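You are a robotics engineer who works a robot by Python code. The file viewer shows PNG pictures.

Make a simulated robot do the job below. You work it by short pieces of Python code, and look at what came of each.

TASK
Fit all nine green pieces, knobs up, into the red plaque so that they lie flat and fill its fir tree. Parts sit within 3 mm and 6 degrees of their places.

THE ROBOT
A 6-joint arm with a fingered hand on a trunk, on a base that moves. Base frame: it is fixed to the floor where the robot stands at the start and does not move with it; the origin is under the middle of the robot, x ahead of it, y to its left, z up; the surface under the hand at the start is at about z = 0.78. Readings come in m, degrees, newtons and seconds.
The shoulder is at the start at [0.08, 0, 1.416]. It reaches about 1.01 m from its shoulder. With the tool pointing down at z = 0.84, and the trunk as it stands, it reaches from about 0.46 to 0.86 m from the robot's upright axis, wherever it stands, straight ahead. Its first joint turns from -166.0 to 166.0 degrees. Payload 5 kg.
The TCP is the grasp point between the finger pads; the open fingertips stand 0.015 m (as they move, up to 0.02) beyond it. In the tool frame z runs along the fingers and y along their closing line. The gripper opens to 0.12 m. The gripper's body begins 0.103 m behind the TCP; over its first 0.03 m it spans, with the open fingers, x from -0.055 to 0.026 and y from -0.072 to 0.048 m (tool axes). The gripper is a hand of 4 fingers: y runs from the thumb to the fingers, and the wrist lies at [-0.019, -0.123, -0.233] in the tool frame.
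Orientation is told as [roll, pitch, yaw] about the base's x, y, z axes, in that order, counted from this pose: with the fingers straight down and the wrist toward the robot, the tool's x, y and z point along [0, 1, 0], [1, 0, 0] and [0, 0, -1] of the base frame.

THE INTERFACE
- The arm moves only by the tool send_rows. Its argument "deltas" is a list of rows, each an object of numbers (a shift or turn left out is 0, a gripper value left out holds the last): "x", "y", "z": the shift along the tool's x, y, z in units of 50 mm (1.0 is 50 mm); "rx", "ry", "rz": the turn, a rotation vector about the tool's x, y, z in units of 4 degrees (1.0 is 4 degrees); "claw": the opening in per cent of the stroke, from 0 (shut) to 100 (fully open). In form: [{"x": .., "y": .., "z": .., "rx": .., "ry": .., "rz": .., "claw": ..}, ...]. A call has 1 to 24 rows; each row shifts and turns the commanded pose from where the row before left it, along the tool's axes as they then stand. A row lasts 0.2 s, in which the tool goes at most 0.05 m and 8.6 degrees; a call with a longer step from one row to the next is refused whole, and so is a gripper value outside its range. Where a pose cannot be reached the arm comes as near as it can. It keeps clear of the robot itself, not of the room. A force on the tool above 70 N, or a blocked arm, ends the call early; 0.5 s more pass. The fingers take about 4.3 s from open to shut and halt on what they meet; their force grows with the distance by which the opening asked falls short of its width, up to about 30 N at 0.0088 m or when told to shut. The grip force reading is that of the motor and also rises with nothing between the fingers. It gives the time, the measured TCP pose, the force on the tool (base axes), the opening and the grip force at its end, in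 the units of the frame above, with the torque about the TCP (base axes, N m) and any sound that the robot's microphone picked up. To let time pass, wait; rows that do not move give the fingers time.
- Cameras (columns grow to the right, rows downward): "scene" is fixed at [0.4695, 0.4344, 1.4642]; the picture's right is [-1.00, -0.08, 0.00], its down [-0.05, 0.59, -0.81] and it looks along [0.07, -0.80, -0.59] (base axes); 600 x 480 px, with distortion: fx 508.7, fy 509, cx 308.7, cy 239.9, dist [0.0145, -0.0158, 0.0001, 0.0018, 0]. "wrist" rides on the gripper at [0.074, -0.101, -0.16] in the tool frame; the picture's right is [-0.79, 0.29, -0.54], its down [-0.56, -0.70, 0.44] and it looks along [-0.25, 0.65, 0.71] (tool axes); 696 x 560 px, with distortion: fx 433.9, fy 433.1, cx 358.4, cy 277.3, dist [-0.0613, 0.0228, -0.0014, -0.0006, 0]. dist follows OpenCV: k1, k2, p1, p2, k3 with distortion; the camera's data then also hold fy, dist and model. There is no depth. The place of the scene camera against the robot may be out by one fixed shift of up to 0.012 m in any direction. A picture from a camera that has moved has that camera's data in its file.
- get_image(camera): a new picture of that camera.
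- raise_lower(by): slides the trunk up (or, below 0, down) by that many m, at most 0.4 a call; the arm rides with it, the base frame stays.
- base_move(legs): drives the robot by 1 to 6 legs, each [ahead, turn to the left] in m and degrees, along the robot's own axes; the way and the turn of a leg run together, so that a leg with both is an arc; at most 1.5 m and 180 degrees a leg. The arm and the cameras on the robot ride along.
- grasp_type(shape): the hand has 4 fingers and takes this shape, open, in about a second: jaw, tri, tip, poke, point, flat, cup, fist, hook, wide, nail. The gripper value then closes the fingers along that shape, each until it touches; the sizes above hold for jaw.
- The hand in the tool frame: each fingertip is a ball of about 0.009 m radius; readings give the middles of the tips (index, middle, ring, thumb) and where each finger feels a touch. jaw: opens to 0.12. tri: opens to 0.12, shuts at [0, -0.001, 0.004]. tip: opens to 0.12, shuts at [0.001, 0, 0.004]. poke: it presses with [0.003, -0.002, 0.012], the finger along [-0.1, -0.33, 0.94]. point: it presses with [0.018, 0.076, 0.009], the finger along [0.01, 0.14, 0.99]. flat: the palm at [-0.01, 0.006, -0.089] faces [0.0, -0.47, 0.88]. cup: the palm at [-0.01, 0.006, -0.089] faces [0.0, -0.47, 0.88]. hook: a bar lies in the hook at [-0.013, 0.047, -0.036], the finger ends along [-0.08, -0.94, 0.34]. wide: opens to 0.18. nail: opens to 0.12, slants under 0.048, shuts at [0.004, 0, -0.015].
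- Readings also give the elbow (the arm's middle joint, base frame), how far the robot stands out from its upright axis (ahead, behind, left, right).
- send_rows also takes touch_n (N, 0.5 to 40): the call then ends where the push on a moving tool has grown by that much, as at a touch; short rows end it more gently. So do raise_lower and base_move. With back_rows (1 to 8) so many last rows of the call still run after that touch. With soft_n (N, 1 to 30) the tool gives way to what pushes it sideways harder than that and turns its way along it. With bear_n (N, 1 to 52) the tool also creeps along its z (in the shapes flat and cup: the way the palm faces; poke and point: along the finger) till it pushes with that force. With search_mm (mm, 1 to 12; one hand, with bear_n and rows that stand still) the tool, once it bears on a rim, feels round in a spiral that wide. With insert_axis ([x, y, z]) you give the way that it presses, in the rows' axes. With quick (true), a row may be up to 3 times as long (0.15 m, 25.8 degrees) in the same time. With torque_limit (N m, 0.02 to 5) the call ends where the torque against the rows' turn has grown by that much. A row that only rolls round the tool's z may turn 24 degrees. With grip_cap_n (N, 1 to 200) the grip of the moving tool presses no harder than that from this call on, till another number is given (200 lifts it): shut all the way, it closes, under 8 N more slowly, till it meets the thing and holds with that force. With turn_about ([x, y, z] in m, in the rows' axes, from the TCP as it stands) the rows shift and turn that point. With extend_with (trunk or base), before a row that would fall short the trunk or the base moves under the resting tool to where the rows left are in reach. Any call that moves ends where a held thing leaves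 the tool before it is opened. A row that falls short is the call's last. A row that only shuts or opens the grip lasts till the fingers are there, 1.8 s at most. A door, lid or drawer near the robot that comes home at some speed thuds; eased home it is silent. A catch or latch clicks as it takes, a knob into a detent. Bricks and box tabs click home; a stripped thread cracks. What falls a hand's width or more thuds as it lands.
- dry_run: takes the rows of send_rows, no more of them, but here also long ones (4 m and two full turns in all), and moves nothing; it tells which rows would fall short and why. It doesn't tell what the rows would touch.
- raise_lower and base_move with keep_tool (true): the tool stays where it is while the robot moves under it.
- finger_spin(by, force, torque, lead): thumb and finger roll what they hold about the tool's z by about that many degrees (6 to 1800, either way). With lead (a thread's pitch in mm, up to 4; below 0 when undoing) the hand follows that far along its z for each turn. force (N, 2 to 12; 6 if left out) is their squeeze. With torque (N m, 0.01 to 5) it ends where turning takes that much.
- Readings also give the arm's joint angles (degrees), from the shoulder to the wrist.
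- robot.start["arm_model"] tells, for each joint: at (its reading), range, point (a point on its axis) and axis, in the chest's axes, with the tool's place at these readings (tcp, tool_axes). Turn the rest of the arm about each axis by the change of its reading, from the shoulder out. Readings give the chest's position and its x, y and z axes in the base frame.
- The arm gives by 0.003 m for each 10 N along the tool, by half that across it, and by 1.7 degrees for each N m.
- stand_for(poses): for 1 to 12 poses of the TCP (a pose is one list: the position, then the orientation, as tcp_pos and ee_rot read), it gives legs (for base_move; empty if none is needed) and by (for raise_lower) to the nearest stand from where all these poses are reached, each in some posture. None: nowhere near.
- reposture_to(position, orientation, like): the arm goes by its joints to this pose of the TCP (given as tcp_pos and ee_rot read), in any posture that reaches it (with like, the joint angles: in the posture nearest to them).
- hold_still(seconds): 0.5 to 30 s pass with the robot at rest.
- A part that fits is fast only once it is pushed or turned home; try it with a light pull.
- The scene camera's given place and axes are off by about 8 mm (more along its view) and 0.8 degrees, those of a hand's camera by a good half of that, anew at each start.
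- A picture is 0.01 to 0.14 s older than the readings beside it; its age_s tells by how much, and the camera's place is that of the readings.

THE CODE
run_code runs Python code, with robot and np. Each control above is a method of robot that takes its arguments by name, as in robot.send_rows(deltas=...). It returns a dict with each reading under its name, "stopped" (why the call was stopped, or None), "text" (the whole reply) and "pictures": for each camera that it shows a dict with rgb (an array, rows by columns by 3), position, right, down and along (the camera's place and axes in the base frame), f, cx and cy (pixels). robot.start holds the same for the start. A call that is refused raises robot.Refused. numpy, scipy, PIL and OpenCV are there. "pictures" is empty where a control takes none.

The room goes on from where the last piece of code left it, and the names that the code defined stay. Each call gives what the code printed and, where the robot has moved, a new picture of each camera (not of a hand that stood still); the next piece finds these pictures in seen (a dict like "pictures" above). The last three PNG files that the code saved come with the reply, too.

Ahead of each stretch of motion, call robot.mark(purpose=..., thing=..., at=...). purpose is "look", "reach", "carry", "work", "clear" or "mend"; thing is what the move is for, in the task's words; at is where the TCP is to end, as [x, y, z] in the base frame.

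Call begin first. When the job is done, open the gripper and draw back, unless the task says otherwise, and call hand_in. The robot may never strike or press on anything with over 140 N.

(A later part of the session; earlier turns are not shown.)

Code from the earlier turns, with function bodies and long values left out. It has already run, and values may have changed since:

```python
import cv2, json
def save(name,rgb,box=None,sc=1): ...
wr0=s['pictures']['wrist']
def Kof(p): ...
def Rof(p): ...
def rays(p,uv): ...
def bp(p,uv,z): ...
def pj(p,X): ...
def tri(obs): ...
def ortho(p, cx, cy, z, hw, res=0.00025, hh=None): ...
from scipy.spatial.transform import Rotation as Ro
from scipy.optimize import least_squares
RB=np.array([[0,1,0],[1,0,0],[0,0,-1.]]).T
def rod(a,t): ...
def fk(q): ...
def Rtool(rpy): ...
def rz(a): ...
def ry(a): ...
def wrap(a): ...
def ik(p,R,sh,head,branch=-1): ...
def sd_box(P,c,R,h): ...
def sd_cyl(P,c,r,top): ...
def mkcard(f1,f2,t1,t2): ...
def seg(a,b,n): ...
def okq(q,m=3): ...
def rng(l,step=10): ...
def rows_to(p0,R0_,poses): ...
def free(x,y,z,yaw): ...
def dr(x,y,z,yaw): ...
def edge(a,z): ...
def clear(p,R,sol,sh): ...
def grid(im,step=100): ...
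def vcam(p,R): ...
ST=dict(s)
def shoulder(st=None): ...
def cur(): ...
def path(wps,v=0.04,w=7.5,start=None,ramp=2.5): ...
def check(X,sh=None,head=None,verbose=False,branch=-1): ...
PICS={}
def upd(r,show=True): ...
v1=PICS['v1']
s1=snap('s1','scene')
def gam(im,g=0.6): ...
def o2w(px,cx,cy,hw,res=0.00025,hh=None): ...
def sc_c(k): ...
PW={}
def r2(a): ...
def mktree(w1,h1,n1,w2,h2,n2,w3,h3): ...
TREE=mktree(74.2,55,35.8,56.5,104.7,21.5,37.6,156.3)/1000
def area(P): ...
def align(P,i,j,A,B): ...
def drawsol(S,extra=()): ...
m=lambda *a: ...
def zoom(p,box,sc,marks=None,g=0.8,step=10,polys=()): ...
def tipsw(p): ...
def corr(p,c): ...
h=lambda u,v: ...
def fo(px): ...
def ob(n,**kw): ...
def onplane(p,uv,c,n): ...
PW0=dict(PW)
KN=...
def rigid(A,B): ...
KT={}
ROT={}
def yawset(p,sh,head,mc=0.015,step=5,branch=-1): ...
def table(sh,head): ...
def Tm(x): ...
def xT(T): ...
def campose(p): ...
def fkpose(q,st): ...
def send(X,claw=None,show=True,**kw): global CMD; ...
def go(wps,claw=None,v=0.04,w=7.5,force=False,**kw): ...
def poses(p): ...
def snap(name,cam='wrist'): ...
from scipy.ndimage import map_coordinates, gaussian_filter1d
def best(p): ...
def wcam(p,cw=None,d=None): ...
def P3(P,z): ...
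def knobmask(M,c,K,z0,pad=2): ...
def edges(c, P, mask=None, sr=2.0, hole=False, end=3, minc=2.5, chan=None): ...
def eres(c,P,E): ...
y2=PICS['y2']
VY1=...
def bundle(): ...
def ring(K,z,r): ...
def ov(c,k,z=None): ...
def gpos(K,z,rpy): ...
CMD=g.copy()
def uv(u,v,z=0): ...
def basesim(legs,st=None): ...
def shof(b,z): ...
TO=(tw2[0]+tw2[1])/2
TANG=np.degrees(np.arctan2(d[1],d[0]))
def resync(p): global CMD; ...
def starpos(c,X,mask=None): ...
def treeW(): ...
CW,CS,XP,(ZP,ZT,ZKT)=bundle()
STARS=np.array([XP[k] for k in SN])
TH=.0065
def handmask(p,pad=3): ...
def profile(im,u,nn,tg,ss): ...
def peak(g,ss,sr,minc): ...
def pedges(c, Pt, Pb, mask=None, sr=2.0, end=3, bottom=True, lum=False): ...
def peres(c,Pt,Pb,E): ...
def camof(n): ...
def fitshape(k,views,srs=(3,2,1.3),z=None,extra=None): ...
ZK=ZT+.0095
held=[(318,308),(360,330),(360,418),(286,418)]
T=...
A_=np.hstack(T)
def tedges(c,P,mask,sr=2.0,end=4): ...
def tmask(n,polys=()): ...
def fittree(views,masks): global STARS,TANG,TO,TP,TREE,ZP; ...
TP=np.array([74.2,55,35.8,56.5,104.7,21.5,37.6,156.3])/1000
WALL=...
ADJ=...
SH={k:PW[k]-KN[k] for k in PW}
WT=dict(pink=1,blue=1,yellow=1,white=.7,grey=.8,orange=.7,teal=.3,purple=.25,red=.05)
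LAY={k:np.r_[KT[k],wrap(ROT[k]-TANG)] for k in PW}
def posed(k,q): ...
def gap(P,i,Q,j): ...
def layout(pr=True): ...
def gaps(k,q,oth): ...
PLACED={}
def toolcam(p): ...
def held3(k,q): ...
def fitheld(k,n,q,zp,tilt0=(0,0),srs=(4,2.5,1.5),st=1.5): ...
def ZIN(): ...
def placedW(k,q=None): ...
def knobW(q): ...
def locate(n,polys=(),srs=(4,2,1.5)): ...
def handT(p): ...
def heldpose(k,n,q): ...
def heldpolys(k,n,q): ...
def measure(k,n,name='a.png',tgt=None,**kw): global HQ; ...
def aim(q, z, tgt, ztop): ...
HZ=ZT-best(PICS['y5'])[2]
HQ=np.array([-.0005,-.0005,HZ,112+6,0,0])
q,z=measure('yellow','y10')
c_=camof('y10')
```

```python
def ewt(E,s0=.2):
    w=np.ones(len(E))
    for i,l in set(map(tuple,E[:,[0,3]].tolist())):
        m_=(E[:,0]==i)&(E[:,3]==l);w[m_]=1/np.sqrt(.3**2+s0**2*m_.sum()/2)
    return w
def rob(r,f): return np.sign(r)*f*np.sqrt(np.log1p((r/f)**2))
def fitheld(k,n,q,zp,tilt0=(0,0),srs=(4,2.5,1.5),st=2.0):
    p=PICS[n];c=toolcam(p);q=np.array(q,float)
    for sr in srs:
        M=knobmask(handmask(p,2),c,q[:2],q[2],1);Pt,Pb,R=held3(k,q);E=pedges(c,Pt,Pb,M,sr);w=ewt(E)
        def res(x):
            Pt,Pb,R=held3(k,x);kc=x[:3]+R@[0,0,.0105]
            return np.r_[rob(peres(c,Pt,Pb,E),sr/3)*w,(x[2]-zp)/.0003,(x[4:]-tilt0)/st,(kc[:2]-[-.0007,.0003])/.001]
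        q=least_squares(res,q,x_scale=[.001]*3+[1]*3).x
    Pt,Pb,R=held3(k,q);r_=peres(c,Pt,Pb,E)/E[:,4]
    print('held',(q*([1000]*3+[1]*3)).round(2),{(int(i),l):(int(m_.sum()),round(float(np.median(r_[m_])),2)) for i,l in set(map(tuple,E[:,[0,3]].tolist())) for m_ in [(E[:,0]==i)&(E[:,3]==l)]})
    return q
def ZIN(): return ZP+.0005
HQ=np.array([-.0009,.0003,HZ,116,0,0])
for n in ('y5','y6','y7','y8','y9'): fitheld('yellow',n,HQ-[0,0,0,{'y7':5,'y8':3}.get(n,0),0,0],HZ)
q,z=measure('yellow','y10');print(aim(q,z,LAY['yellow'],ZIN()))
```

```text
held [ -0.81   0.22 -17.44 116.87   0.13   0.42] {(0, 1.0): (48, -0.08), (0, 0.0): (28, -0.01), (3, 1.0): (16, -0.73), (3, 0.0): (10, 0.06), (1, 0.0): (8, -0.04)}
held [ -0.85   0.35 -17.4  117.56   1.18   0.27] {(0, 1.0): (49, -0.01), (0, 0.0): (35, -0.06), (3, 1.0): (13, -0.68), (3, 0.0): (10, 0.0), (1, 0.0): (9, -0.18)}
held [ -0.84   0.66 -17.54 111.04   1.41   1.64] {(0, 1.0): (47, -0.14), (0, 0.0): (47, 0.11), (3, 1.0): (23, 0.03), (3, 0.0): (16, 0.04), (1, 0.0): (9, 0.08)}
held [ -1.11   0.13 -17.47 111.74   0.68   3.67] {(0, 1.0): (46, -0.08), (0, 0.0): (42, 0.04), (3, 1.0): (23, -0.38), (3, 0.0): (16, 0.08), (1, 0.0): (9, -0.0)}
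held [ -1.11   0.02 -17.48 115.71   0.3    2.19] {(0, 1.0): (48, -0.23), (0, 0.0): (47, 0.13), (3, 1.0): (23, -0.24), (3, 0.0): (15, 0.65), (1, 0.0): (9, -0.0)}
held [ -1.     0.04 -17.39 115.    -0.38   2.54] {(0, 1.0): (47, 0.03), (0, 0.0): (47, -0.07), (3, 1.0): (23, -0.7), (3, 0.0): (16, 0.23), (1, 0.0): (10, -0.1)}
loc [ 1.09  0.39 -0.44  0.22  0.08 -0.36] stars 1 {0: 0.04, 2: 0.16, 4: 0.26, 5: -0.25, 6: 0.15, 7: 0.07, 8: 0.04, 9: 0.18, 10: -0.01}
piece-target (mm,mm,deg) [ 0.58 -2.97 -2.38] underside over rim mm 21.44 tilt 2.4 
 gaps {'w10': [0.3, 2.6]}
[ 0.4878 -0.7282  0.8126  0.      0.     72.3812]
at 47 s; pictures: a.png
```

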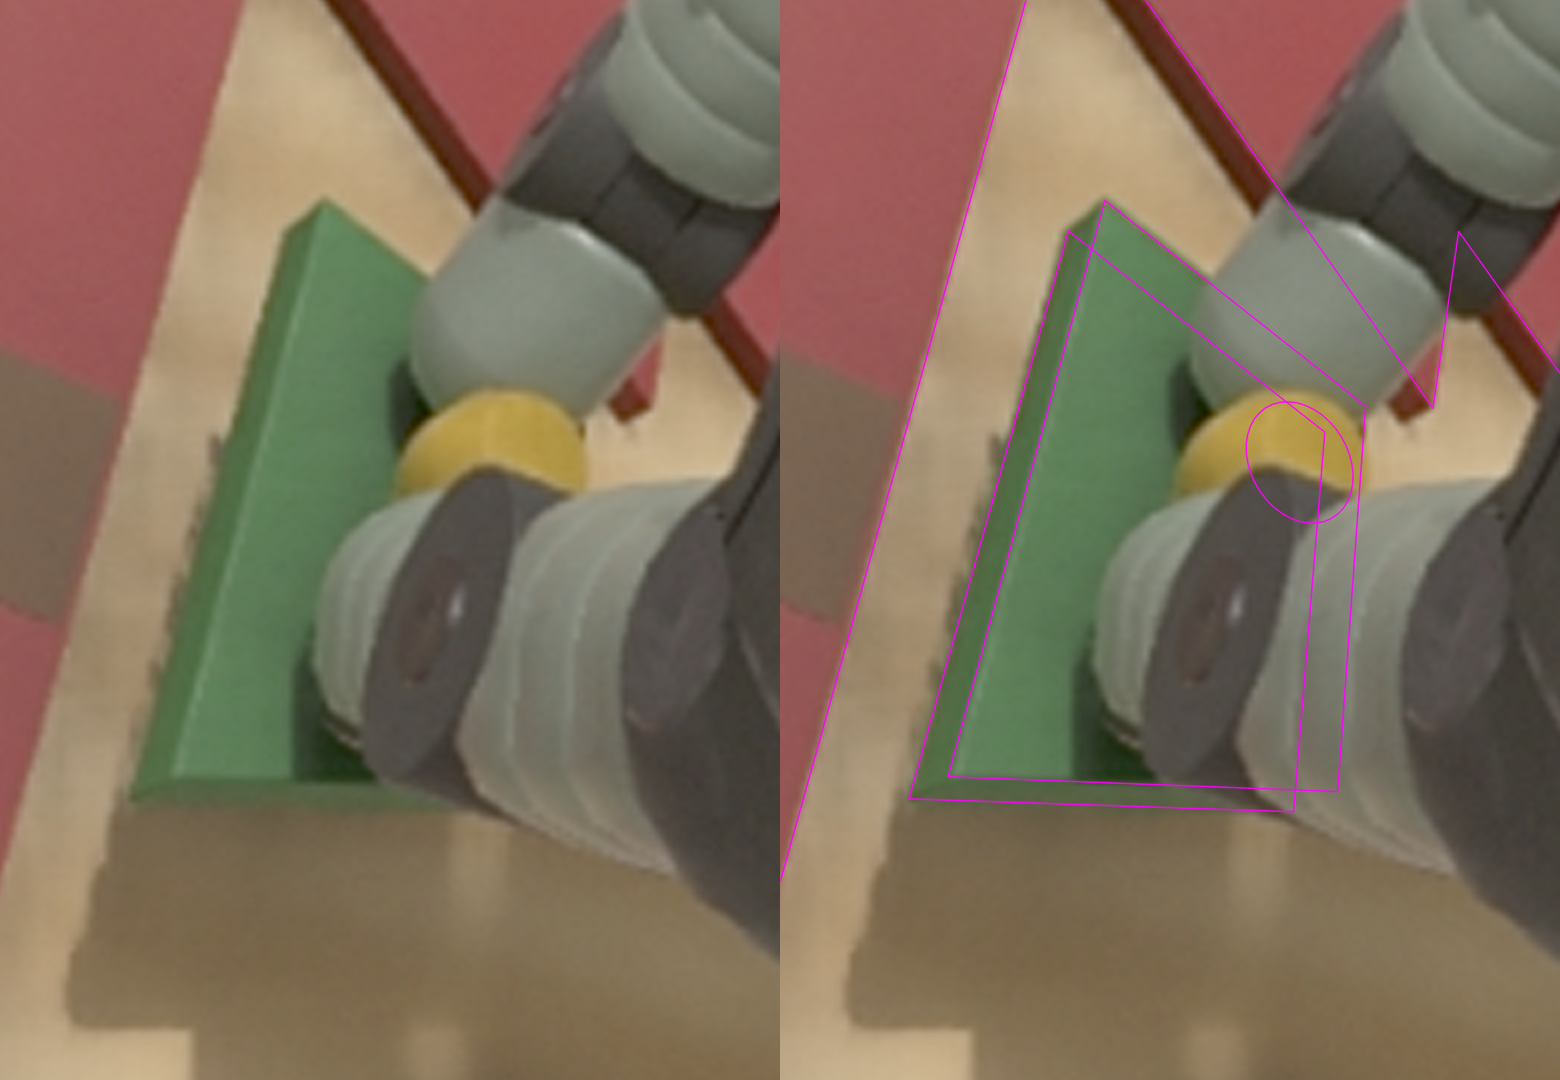

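```python
go([aim(q,z,LAY['yellow'],ZP+TH+.002)],v=.008,w=3)
p=snap('y11');poses(p);q,z=measure('yellow','y11')
```

```text
rows 5 clear (0.056, 'glue', 3) limits ok True qmin [ -28.   16.    0.   67.   33. -102. -115.] qmax [ -28.   17.    0.   71.   34. -100. -112.]
t 48.8 | stopped None | tcp_pos [0.4877, -0.7292, 0.8214] | ee_rot [-0.1, 0.3, 72.3] | contact_force [0.8, -0.1, -0.8] | width 0.0092 | gripper_force 8.4 {'touch': [[0.0007, 0.0067, 0.005], None, None, [0.0, -0.0068, 0.003]], "joints allow a turn about the tool's z of": [270.0, -70.0]}
 cmd [ 0.4878 -0.7282  0.8206  0.      0.     72.3812] 
 tcp [ 0.4877 -0.7292  0.8214 -0.1     0.3    72.3   ] 
 cam [ 0.4882 -0.728   0.8206 -0.0182  0.228  72.4254] 
 fk  [ 0.4866 -0.7276  0.8215 -0.0261  0.3291 72.3764]
held [ -0.83  -0.12 -17.37 115.23  -1.8    2.13] {(0, 1.0): (47, 0.14), (0, 0.0): (47, -0.15), (3, 1.0): (23, -0.72), (3, 0.0): (15, 0.43), (1, 0.0): (10, -0.1)}
loc [ 0.47 -0.32  0.17  0.91  0.13 -0.34] stars 1 {0: -0.02, 4: 0.1, 5: -0.03, 6: 0.1, 7: -0.46, 8: 0.02, 9: 0.27, 10: 0.0}
piece-target (mm,mm,deg) [1.52 1.19 0.26] underside over rim mm 1.48 tilt 3.0 
 gaps {'w10': [2.5, 2.3]}
at 49 s; pictures: scene, wrist, a.png
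```

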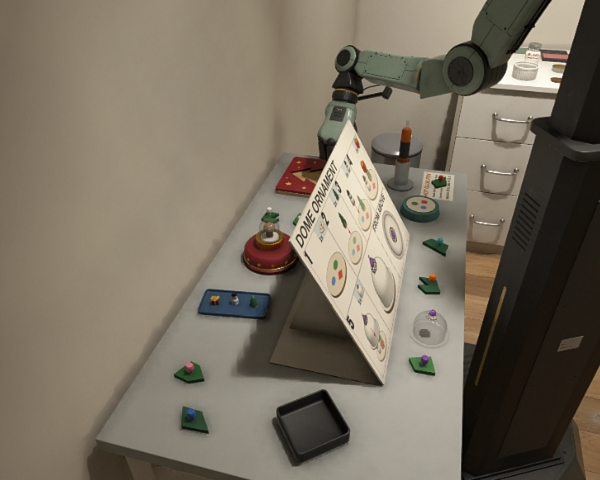

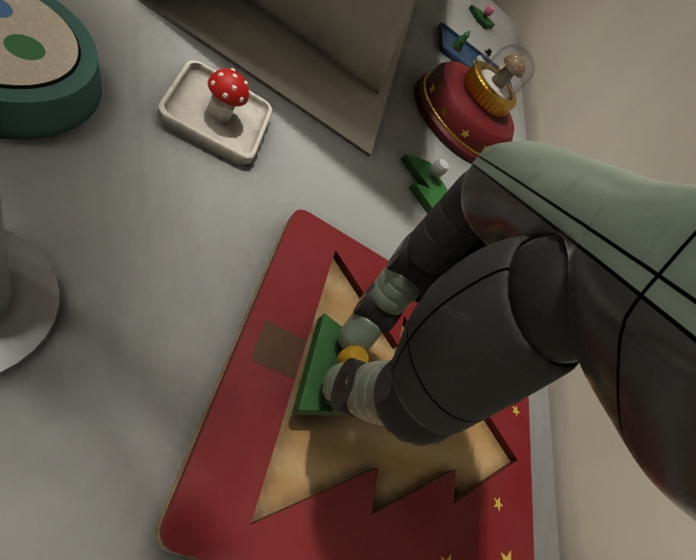

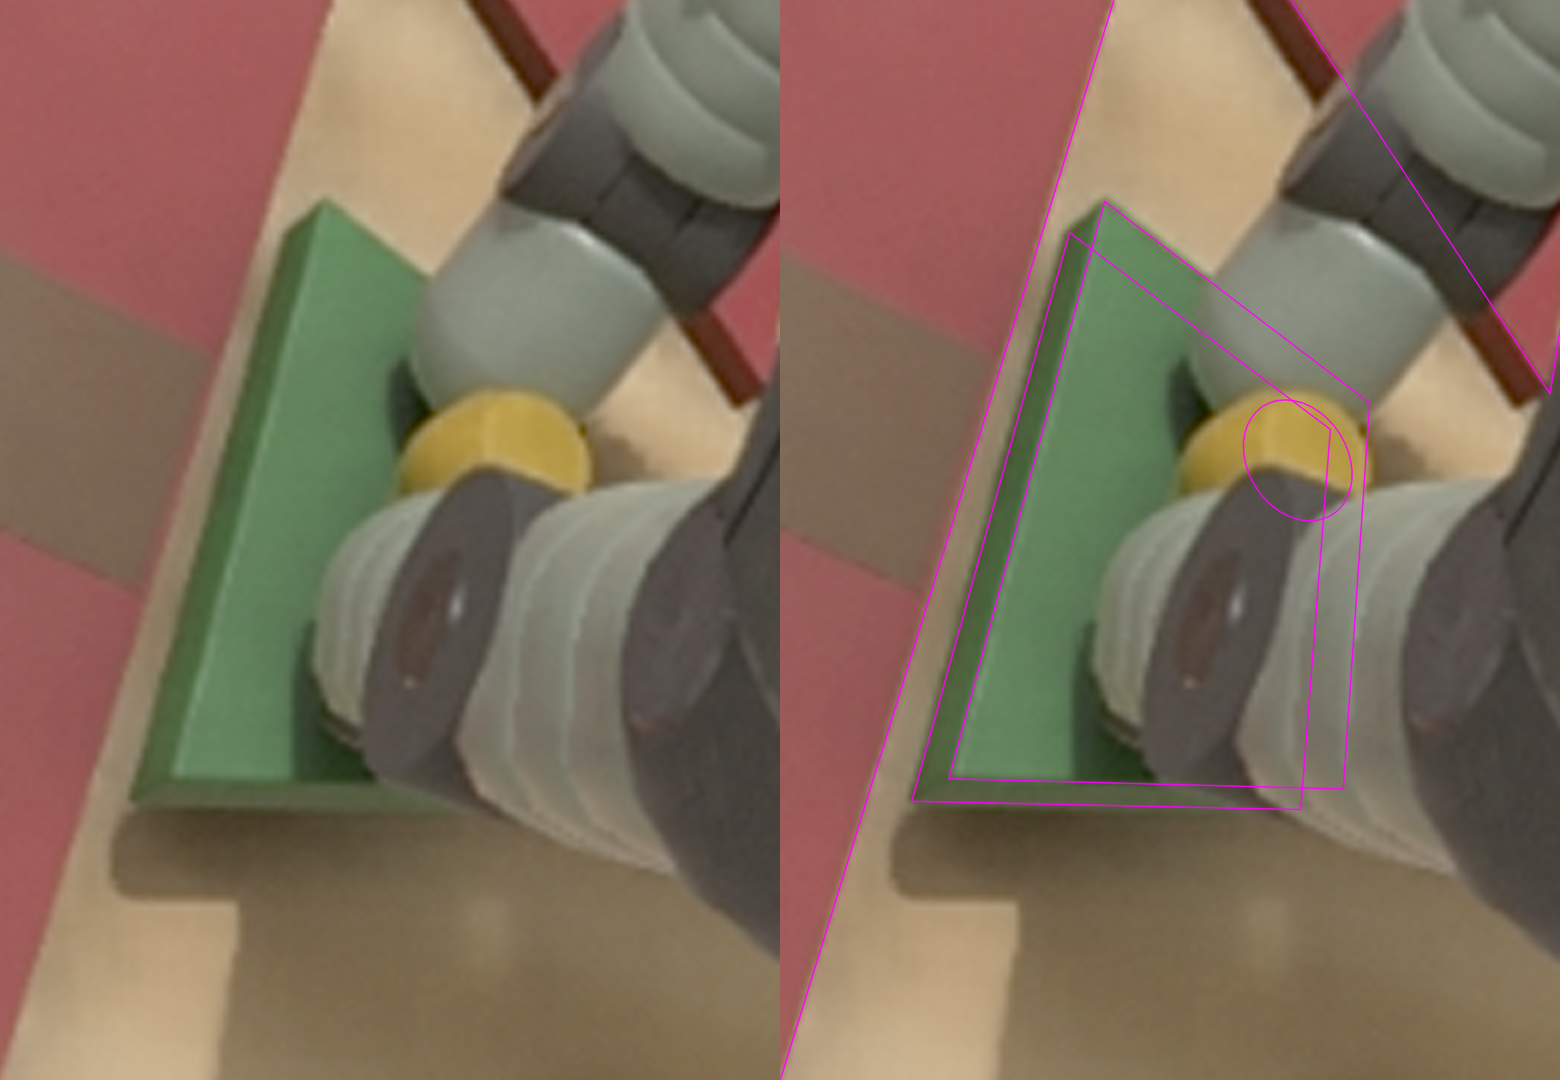

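```python
def descend(x1,x2,step=.001,touch=2.0):
    global CMD
    n=max(1,int(np.ceil((x1[2]-x2[2])/step)));X=[x1+(x2-x1)*i/n for i in range(n+1)]
    off=CMD[2]-np.mean([cur()[2],fkpose(ST['joint angles'],ST)[2]])
    r=send(X,touch_n=touch)
    if r['stopped']:
        zz=np.mean([cur()[2],fkpose(ST['joint angles'],ST)[2]])+off;f=np.clip((x1[2]-zz)/(x1[2]-x2[2]),0,1);CMD=x1+(x2-x1)*f
    return r
descend(aim(q,z,LAY['yellow'],ZP+TH+.0005),aim(q,z,LAY['yellow'],ZIN()-.001))
p=snap('y12');poses(p);q,z=measure('yellow','y12')
```

```text
t 51.3 | stopped stopped in row 9: the force on the tool changed by as much as was asked; the commanded pose now lies on the row's line, as far along as the tool got | tcp_pos [0.4861, -0.7285, 0.8148] | ee_rot [0.0, 0.3, 72.3] | contact_force [0.0, -0.5, 0.3] | width 0.0097 | gripper_force 8.5 {'touch': [[0.0015, 0.0054, 0.0051], None, None, [-0.0014, -0.0071, 0.0023]], "joints allow a turn about the tool's z of": [270.0, -70.0], 'stopped in row 9': "the force on the tool changed by as much as was asked; the commanded pose now lies on the row's line, as far along as the tool got"}
 cmd [ 0.4861 -0.7291  0.8141  0.      0.     72.1222] 
 tcp [ 0.4861 -0.7285  0.8148  0.      0.3    72.3   ] 
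 cam [ 0.4862 -0.7291  0.814   0.0108  0.158  72.3792] 
 fk  [ 0.4858 -0.7278  0.8151 -0.041   0.266  72.4409]
held [ -0.51  -1.27 -17.49 112.98  -5.65   0.39] {(0, 1.0): (28, 0.62), (0, 0.0): (29, -0.67), (3, 1.0): (20, -0.14), (3, 0.0): (16, 0.05), (1, 0.0): (8, -0.05)}
loc [ 0.41 -0.54  1.22  0.88 -0.01 -0.73] stars 1 {0: -0.05, 4: 0.13, 5: -0.03, 6: -0.09, 7: -0.43, 8: 0.1, 9: 0.27, 10: -0.01}
piece-target (mm,mm,deg) [ 1.25  0.59 -2.  ] underside over rim mm -5.51 tilt 5.7 
 gaps {'w10': [1.2, 3.1]}
at 51 s; pictures: scene, wrist, a.png
```

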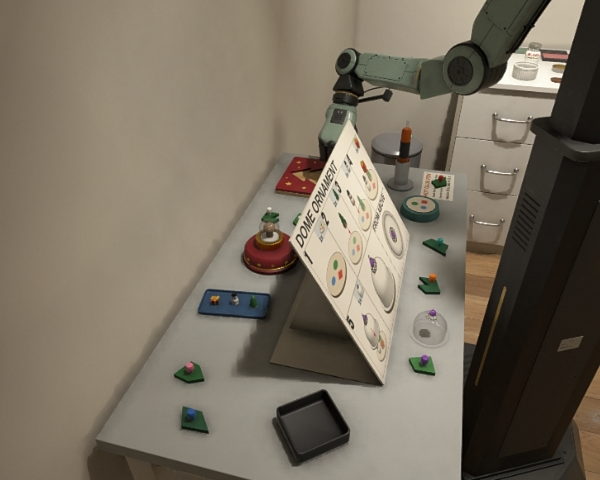

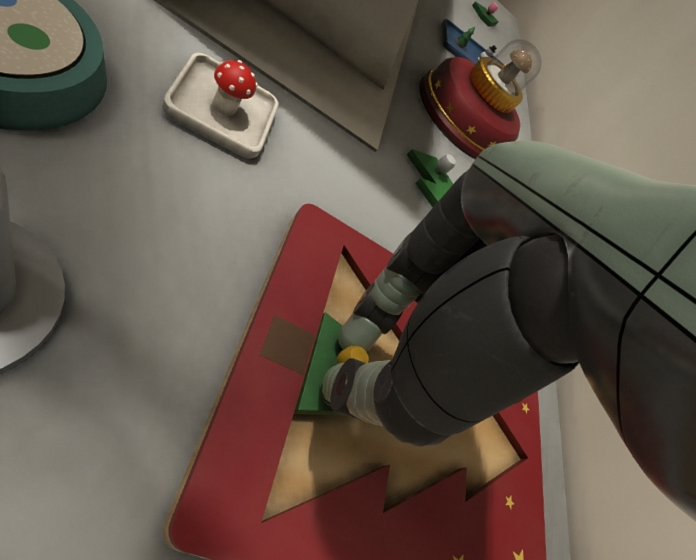

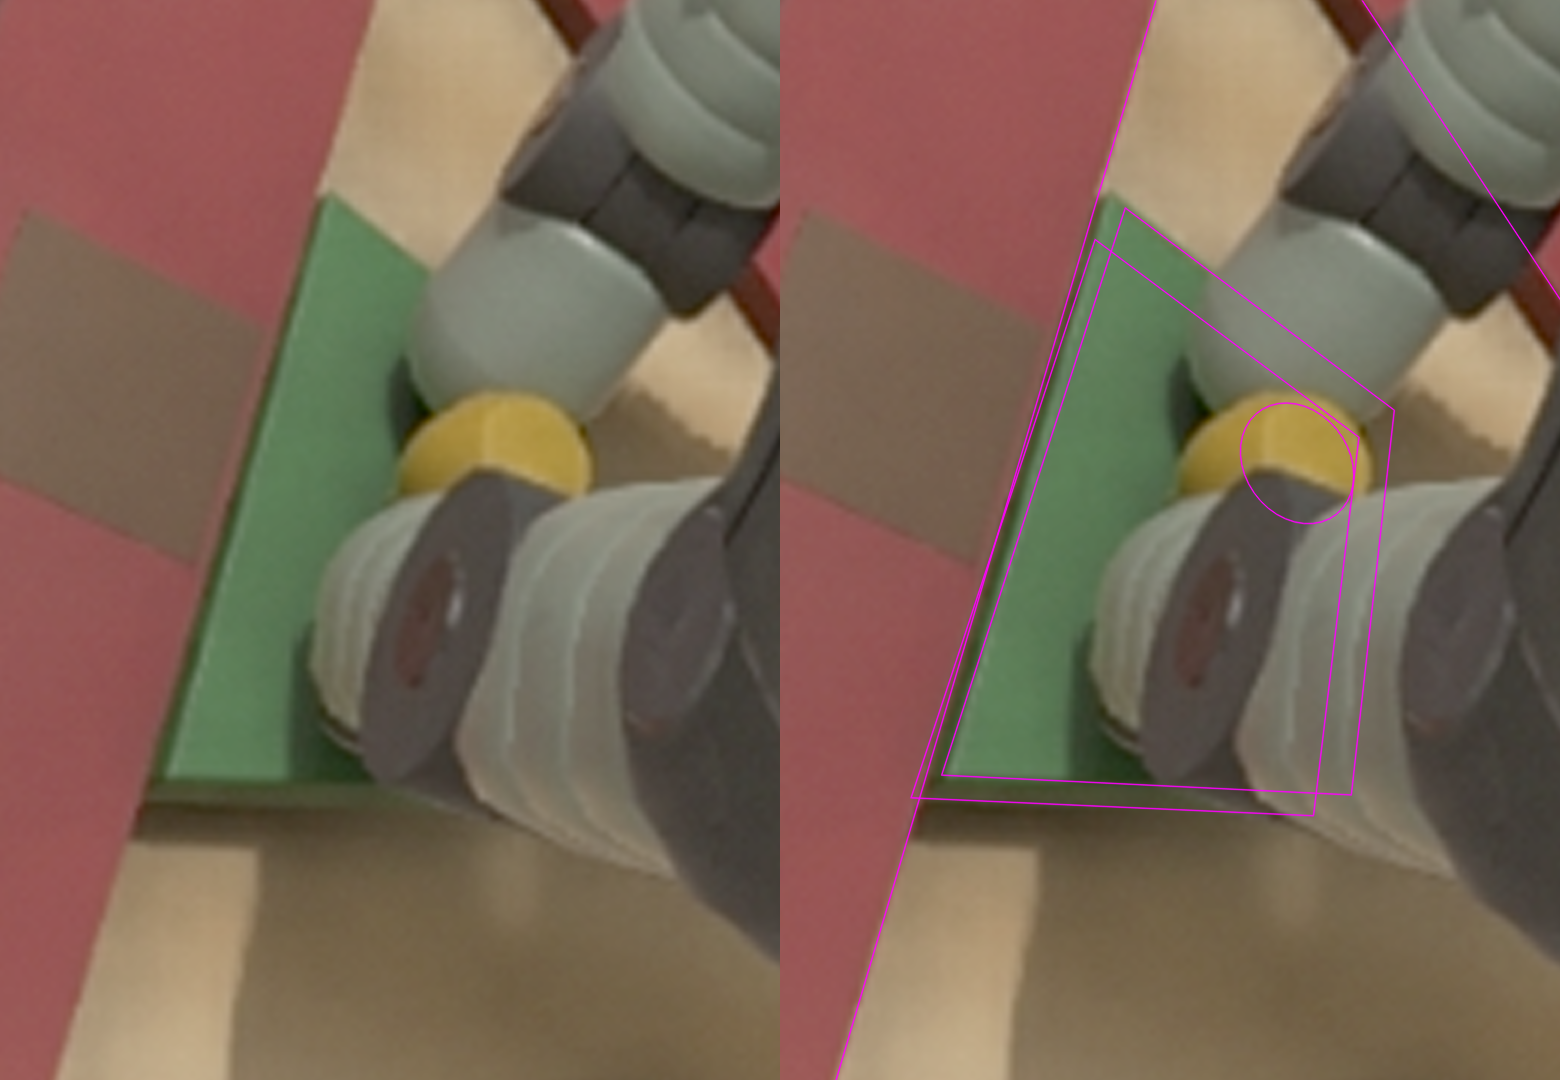

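```python
def closed_edges(k):
    o={i for kk,i,j in WALL if kk==k}
    for a_,i,b_,j in ADJ:
        if a_==k and b_ in PLACED: o.add(i)
        if b_==k and a_ in PLACED: o.add(j)
    return o
def sedges(c,k,q,z,M,sr):
    P=placedW(k,q);Pt,Pb=P3(P,z),P3(P,z-TH);cl=list(closed_edges(k))
    E1=pedges(c,Pt,Pb,M,sr,lum=True,bottom=False);E2=pedges(c,Pt,Pb,M,sr,bottom=False)
    return np.vstack([E1[np.isin(E1[:,0],cl)],E2[~np.isin(E2[:,0],cl)]])
def fitseat(k,n,q0=None,srs=(3,2,1.2),pr=True,z=None):
    c=camof(n);q=np.array(PLACED.get(k,LAY[k]) if q0 is None else q0,float);q0=q.copy();z=ZIN() if z is None else z;M0=handmask(PICS[n],2)
    for l in PLACED:
        if l!=k: knobmask(M0,c,knobW(PLACED[l]),ZIN(),1)
    for sr in srs:
        E=sedges(c,k,q,z,knobmask(M0.copy(),c,knobW(q),z,1),sr);w=ewt(E)
        def res(x):
            P=placedW(k,x);return np.r_[rob(peres(c,P3(P,z),P3(P,z-TH),E),sr/3)*w,(x-q0)/[.002,.002,4]]
        o=least_squares(res,q,x_scale=[.001,.001,1]);q=o.x
    P=placedW(k,q);r_=peres(c,P3(P,z),P3(P,z-TH),E)/E[:,4];sd=np.sqrt(np.diag(np.linalg.inv(o.jac.T@o.jac)))*[1000,1000,1]
    if pr: print('seat',k,((q-LAY[k])*[1000,1000,1]).round(2),'sd',sd.round(2),{int(i):(int((E[:,0]==i).sum()),round(float(np.median(r_[E[:,0]==i])),2)) for i in set(E[:,0])},'\n    ',gaps(k,q,PLACED))
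    return q
def showseat(n,name='a.png',box=None,sc=None,extra={}):
    c=camof(n);Q={**PLACED,**extra};pl=[pj(c,P3(placedW(l,Q[l]),ZIN())) for l in Q]
    if box is None: u=np.vstack(pl);box=(*np.maximum(u.min(0)-20,0).astype(int),*np.minimum(u.max(0)+20,[696,560]).astype(int))
    box=tuple(int(b_) for b_ in box);sc=sc or int(np.clip(min(850//(box[2]-box[0]),1100//(box[3]-box[1])),2,7))
    save(name,np.hstack([zoom(c,box,sc,None,.6,0,polys=x) for x in ([],pl+[pj(c,P3(treeW(),ZP))]+[pj(c,ring(knobW(Q[l]),ZIN()+.0165,.005)) for l in Q])]))
q=fitseat('yellow','y12');showseat('y12',extra={'yellow':q})
```

```text
seat yellow [0.08 0.92 0.64] sd [0.08 0.11 0.3 ] {0: (48, 0.01), 1: (10, 0.09), 3: (16, 0.31)} 
     {'w10': [1.3, 0.7]}
at 51 s; pictures: a.png
```

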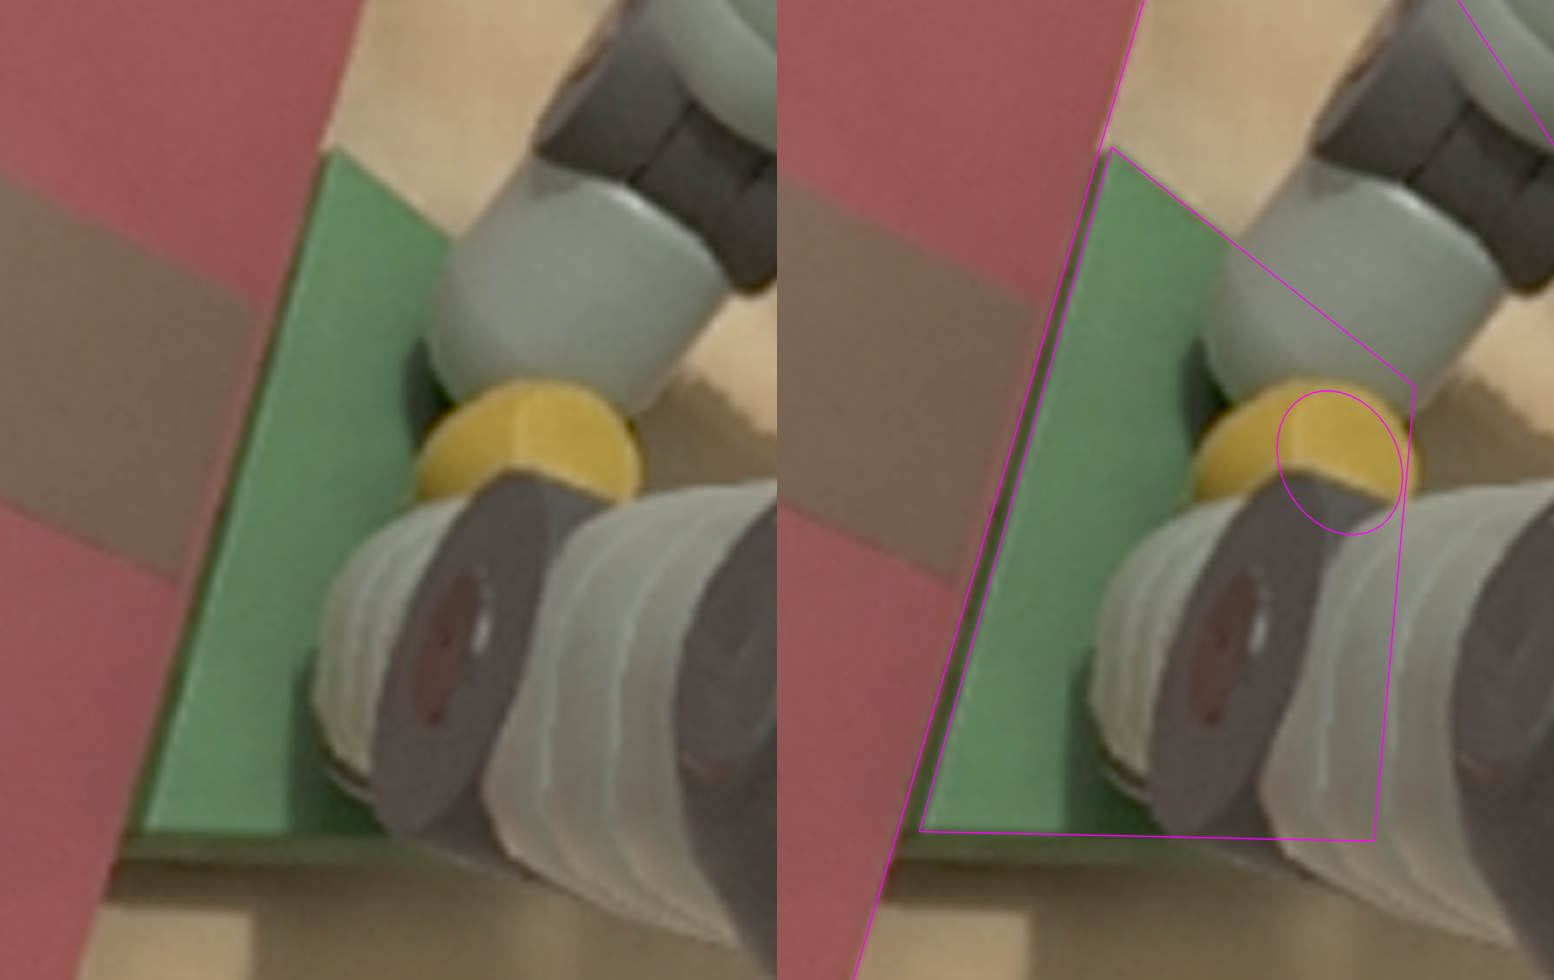

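```python
x=aim(q,ZIN(),LAY['yellow']+[-.0002,0,0],ZIN())
send([x,x],show=False)
p=snap('y13');locate('y13',heldpolys('yellow','y13',HQ)[:1]);q=fitseat('yellow','y13')
```

```text
loc [ 0.73 -0.66  0.37  1.14  0.17 -0.41] stars 1 {0: -0.05, 4: 0.19, 5: -0.01, 6: 0.04, 7: -0.43, 8: 0.03, 9: 0.34, 10: 0.0}
seat yellow [-0.    0.12  0.39] sd [0.08 0.11 0.3 ] {0: (48, 0.03), 1: (10, 0.23), 3: (16, 0.33)} 
     {'w10': [1.1, 0.7]}
at 52 s; pictures: scene, wrist
```

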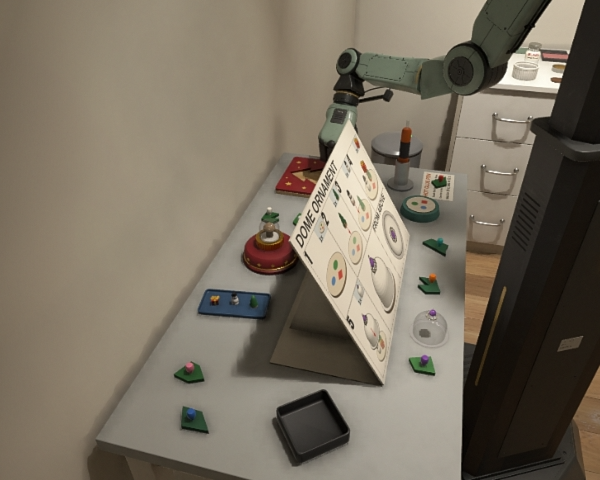

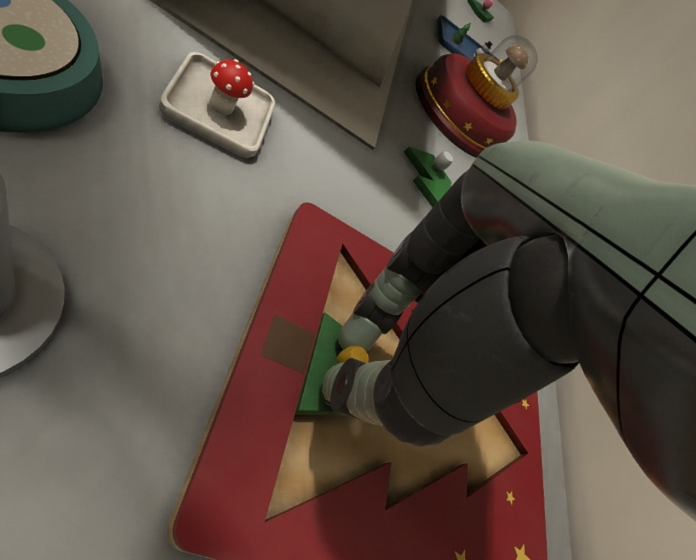

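```python
robot.mark(purpose='clear',thing='green piece with the yellow knob',at=[float(CMD[0]),float(CMD[1]),0.85])
r=send([CMD],claw=17);print(r['fingertips'])
p=snap('y14');locate('y14',heldpolys('yellow','y14',HQ)[:1]);q=fitseat('yellow','y14');showseat('y14',extra={'yellow':q})
```

```text
t 53.0 | stopped None | tcp_pos [0.4858, -0.7304, 0.8137] | ee_rot [0.0, 0.2, 71.5] | contact_force [-0.3, -0.1, 0.1] | width 0.0179 | gripper_force 0.1 {'mean force': [-0.07, -0.23, 0.09], "joints allow a turn about the tool's z of": [270.0, -70.0]}
[[0.0022, 0.0163, 0.0049], [-0.0119, -0.0042, -0.069], [-0.0328, -0.0047, -0.0779], [0.0008, -0.0197, 0.0025]]
loc [ 0.29 -0.41  0.7   1.02  0.16 -0.36] stars 1 {0: -0.05, 4: 0.06, 5: -0.03, 6: -0.03, 7: -0.46, 8: 0.02, 9: 0.26, 10: 0.0}
seat yellow [ 0.26 -0.28 -0.31] sd [0.08 0.12 0.3 ] {0: (48, -0.06), 1: (8, -0.25), 3: (10, -0.16)} 
     {'w10': [1.0, 1.3]}
at 53 s; pictures: scene, wrist, a.png
```

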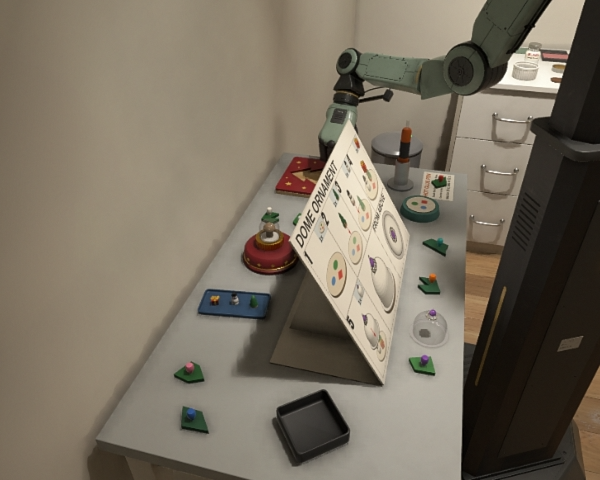

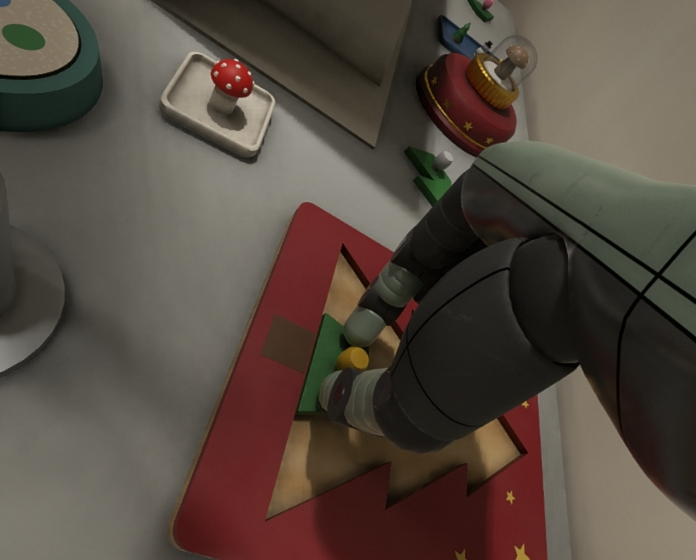

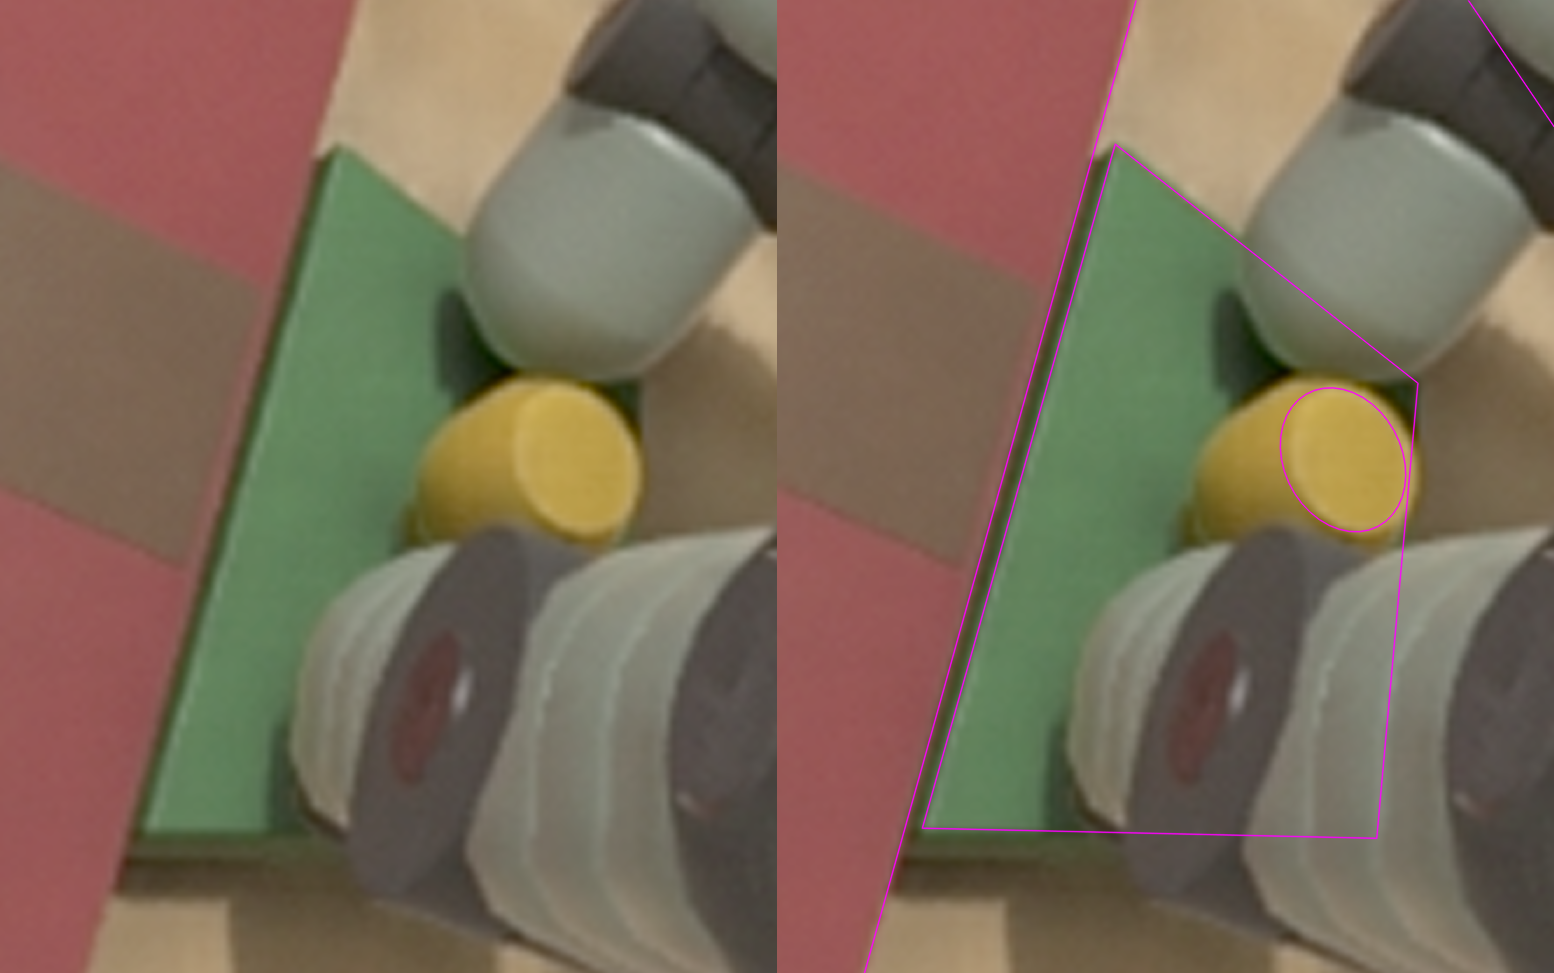

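```python
PLACED['yellow']=q
c0=toolcam(y2)
print('thumb joint',onplane(c0,[(335,405)],np.array([0,.012,0]),np.array([0,1,0])),'index joint',onplane(c0,[(385,299)],np.array([0,.003,0]),np.array([0,1,0])),'thumb mcp',onplane(c0,[(381,398)],np.array([0,.013,0]),np.array([0,1,0])),y2['tips'][[0,3]])
KP=np.array([.007,.0098,.0165,.005]) # R, z of widest, top, top radius
def knobpts(K,z0,kp):
    zs=np.linspace(.003,kp[2],14);rs=kp[0]-(kp[0]-kp[3])*((zs-kp[1])/(kp[2]-kp[1]))**2
    return np.vstack([ring(K,z0+z_,r_) for z_,r_ in zip(zs,rs)])
DIRS=np.array([(np.cos(t_),np.sin(t_)) for t_ in np.radians(np.arange(0,360,10))])
def kedges(c,K,z0,M,sr):
    u=pj(c,knobpts(K,z0,KP));out=[];ss=np.arange(-sr-2.5,sr+2.51,.25);im=c['rgb'].astype(float)
    for j,n_ in enumerate(DIRS):
        b_=u[(u@n_).argmax()]
        if not(4<b_[0]<M.shape[1]-5 and 4<b_[1]<M.shape[0]-5) or M[int(b_[1]),int(b_[0])]: continue
        pr=profile(im,b_,n_,np.array([-n_[1],n_[0]]),ss);o=peak(np.linalg.norm(gaussian_filter1d(pr,2.2,axis=0,order=1),axis=1)*4,ss,sr,3)
        if o is not None: out.append((j,b_@n_+o))
    return np.array(out).reshape(-1,2)
def kres(c,K,z0,kp,E): return (pj(c,knobpts(K,z0,kp))@DIRS[E[:,0].astype(int)].T).max(0)-E[:,1]
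jobs=[('pink',['y1','y2']),('blue',['y1','y2']),('yellow',['y1','y2']),('grey',['v1','y8','y10']),('white',['v1'])]
x=np.r_[KP,np.concatenate([KN[k] for k,_ in jobs])]
for sr in (2.5,1.5):
    KP=x[:4];Ks=x[4:].reshape(-1,2);D=[(i,camof(n),kedges(camof(n),Ks[i],ZT,handmask(PICS[n]),sr)) for i,(k,vs) in enumerate(jobs) for n in vs]
    o=least_squares(lambda x:np.concatenate([kres(c_,x[4+2*i:6+2*i],ZT,x[:4],E) for i,c_,E in D])/.3,x,x_scale=.001,loss='cauchy');x=o.x
KP=x[:4];print(KP*1000,np.median(np.abs(o.fun))*.3,{k:((x[4+2*i:6+2*i]-KN[k])*1000).round(2) for i,(k,_) in enumerate(jobs)})
def lean(yaw,ln=0,pt=0): return Ro.from_matrix(rz(np.radians(yaw))@Ro.from_euler('xy',[ln,pt],degrees=True).as_matrix()).as_euler('xyz',degrees=True)
def cl_at(P,yaw,sh,head,ln=0,pt=0):
    R=Rtool([ln,pt,yaw]);so=ik(np.array(P),R,sh,head)
    if not so or not okq(so[0]) or abs(so[0][0])>120: return (-1,'ik')
    return clear(np.array(P),R,so,sh)
for u_ in (.2,.28,.36):
  for v_ in (-.36,-.3,-.24,-.18):
    sh=uv(u_,v_,1.56);o={}
    for k,ys in (('pink',range(-100,-15,5)),('blue',range(-100,15,5)),('white',range(40,110,5)),('grey',range(40,110,5)),('purple',range(-40,40,5))):
        o[k]=max((round(cl_at((*KN[k],.8044),y_,sh,-10,ln)[0],3),y_,ln) for y_ in ys for ln in((-15,0) if k=='white' else (0,)))
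    print(u_,v_,o)
```

```text
thumb joint [[-0.0381  0.012   0.0209]] index joint [[0.0264 0.003  0.0132]] thumb mcp [[-0.0447  0.013   0.0542]] [[ 0.0007  0.0239  0.0054]
 [ 0.001  -0.0252  0.0042]]
[ 6.7858 10.7075 18.3002  4.4575] 0.18578396047389845 {'pink': array([-0.09,  0.79]), 'blue': array([0.02, 0.7 ]), 'yellow': array([0.03, 0.25]), 'grey': array([0.35, 0.13]), 'white': array([-0.37,  0.28])}
0.2 -0.36 {'pink': (-1, -20, 0), 'blue': (-1, 10, 0), 'white': (0.035, 75, -15), 'grey': (0.03, 90, 0), 'purple': (0.023, 10, 0)}
0.2 -0.3 {'pink': (-0.015, -25, 0), 'blue': (0.03, -10, 0), 'white': (0.022, 65, -15), 'grey': (0.021, 75, 0), 'purple': (0.023, 10, 0)}
0.2 -0.24 {'pink': (0.011, -45, 0), 'blue': (0.068, -35, 0), 'white': (-0.003, 50, -15), 'grey': (0.011, 60, 0), 'purple': (0.023, 10, 0)}
0.2 -0.18 {'pink': (0.042, -65, 0), 'blue': (0.077, -55, 0), 'white': (-1, 105, 0), 'grey': (-0.009, 40, 0), 'purple': (0.023, 10, 0)}
0.28 -0.36 {'pink': (-0.017, -30, 0), 'blue': (0.016, -10, 0), 'white': (0.026, 95, -15), 'grey': (0.006, 65, 0), 'purple': (0.023, 10, 0)}
0.28 -0.3 {'pink': (0.016, -55, 0), 'blue': (0.051, -35, 0), 'white': (0.027, 90, -15), 'grey': (0.013, 105, 0), 'purple': (0.023, 10, 0)}
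0.28 -0.24 {'pink': (0.033, -75, 0), 'blue': (0.079, -60, 0), 'white': (0.028, 80, -15), 'grey': (0.029, 105, 0), 'purple': (0.023, 10, 0)}
0.28 -0.18 {'pink': (0.031, -80, 0), 'blue': (0.082, -75, 0), 'white': (0.004, 60, -15), 'grey': (0.007, 70, 0), 'purple': (0.015, -15, 0)}
0.36 -0.36 {'pink': (-0.001, -50, 0), 'blue': (0.025, -25, 0), 'white': (0.004, 100, -15), 'grey': (-0.006, 60, 0), 'purple': (0.023, 10, 0)}
0.36 -0.3 {'pink': (0.022, -75, 0), 'blue': (0.047, -50, 0), 'white': (0.009, 100, -15), 'grey': (-0.01, 105, 0), 'purple': (0.01, -25, 0)}
0.36 -0.24 {'pink': (0.012, -85, 0), 'blue': (0.071, -80, 0), 'white': (0.019, 95, -15), 'grey': (0.002, 105, 0), 'purple': (-1, 35, 0)}
0.36 -0.18 {'pink': (0.007, -90, 0), 'blue': (0.054, -85, 0), 'white': (0.037, 90, -15), 'grey': (0.023, 105, 0), 'purple': (-1, 35, 0)}
at 53 s; pictures: none, as the robot has not moved
```

```python
for i,(k,_) in enumerate(jobs):
    dK=x[4+2*i:6+2*i]-KN[k];KN[k]=KN[k]+dK;SH[k]=SH[k]-dK;LAY[k][:2]+=r2(LAY[k][2])@dK
    if k in PLACED: PLACED[k][:2]+=r2(PLACED[k][2])@dK
FP=np.vstack([seg((.0175,.001,.0115),(.028,.002,.030),6),seg((-.0200,.001,.0135),(-.033,.001,.038),7)]);FR=np.r_[np.linspace(.0095,.0108,6),np.linspace(.0098,.013,7)]
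def fclear(k,yaw,others):
    P=FP@rz(np.radians(yaw-TANG)).T+[*LAY[k][:2],0];m_=.02
    for l in others:
        d=np.hypot(np.linalg.norm(P[:,:2]-LAY[l][:2],axis=1),np.maximum(P[:,2]-.013,0))-FR-.007;m_=min(m_,d.min())
    return m_
LAY['red'][:2]=[.0135,.0445]
KG={k:knobW(LAY[k]) for k in LAY};ROT={k:float(wrap(LAY[k][2]+TANG)) for k in LAY};print(ROT)
STD={'R':shoulder(),'R+':(shoulder()[0]+[0,0,.053],shoulder()[1]),'C':(uv(.28,-.245,1.56),-2)}
YS=np.arange(-180,180,5);OPT={}
for sn,(sh,hd) in STD.items():
    for k in LAY:
        if k=='yellow':continue
        ln=-15 if k=='white' else 0
        pl=np.array([cl_at((*KG[k],.814),y_,sh,hd,ln)[0] for y_ in YS]);pk=np.array([cl_at((*KN[k],.8044),y_-ROT[k],sh,hd,ln)[0] for y_ in YS])
        if k=='grey': pk[:]=pk.max()
        OPT[sn,k]=[int(y_) for y_,a_,b_ in zip(YS,pl,pk) if min(a_,b_)>.015];print(sn,k,rng(OPT[sn,k],5))
FC={(k,l):np.array([fclear(k,y_,[l]) for y_ in YS]) for k in LAY for l in LAY if k!=l}
import itertools,functools
rest=[k for k in LAY if k!='yellow']
@functools.lru_cache(None)
def dp(done,sn):
    if len(done)==9: return (1,0,())
    b=(-1,0,())
    for k in rest:
        if k in done: continue
        for s2 in (['R','C'] if sn=='R' else ['C']):
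            ok=np.isin(YS,OPT[s2,k])
            if not ok.any(): continue
            f=np.where(ok,np.min([FC[k,l] for l in done],0),-1);j=f.argmax();m_,t_,pl=dp(tuple(sorted(done+(k,))),s2)
            b=max(b,(round(min(m_,f[j]),4),t_+min(f[j],.008),((k,s2,int(YS[j]),round(f[j]*1000,1)),)+pl))
    return b
print(dp(('yellow',),'R'));print(dp(('yellow',),'C'))
```

```text
{'pink': 81.29934932062076, 'blue': 86.49202008584768, 'yellow': -172.61154546282222, 'purple': -10.16327307582796, 'red': -133.36847981752294, 'orange': -98.1360336020538, 'teal': -5.069085308270388, 'white': -93.12475131380478, 'grey': 70.62020504290521}
R pink -
R blue -
R purple 120..125
R red 110..125
R orange -65..40
R teal -5..80
R white -35..-25 -10..5
R grey -105..85
R+ pink -
R+ blue -
R+ purple -
R+ red -180..-155 -60..-55 110..140 175..175
R+ orange -65..40
R+ teal -5..55
R+ white -35..-25 -10..0
R+ grey -105..60
C pink 10..15
C blue -
C purple -20..10
C red -180..-170
C orange -75..10
C teal -30..5
C white -
C grey -60..5
(-1, np.float64(0.0464601389885513), (('white', 'R', -35, np.float64(20.0)), ('teal', 'R', -5, np.float64(20.0)), ('red', 'C', -170, np.float64(7.3)), ('pink', 'C', 15, np.float64(7.1)), ('orange', 'C', 10, np.float64(17.7)), ('grey', 'C', -20, np.float64(11.1))))
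(-1, np.float64(0.0391401030990918), (('teal', 'C', -30, np.float64(20.0)), ('red', 'C', -180, np.float64(20.0)), ('pink', 'C', 15, np.float64(7.1)), ('orange', 'C', 10, np.float64(17.7)), ('grey', 'C', -20, np.float64(11.1))))
at 53 s; pictures: none, as the robot has not moved
```

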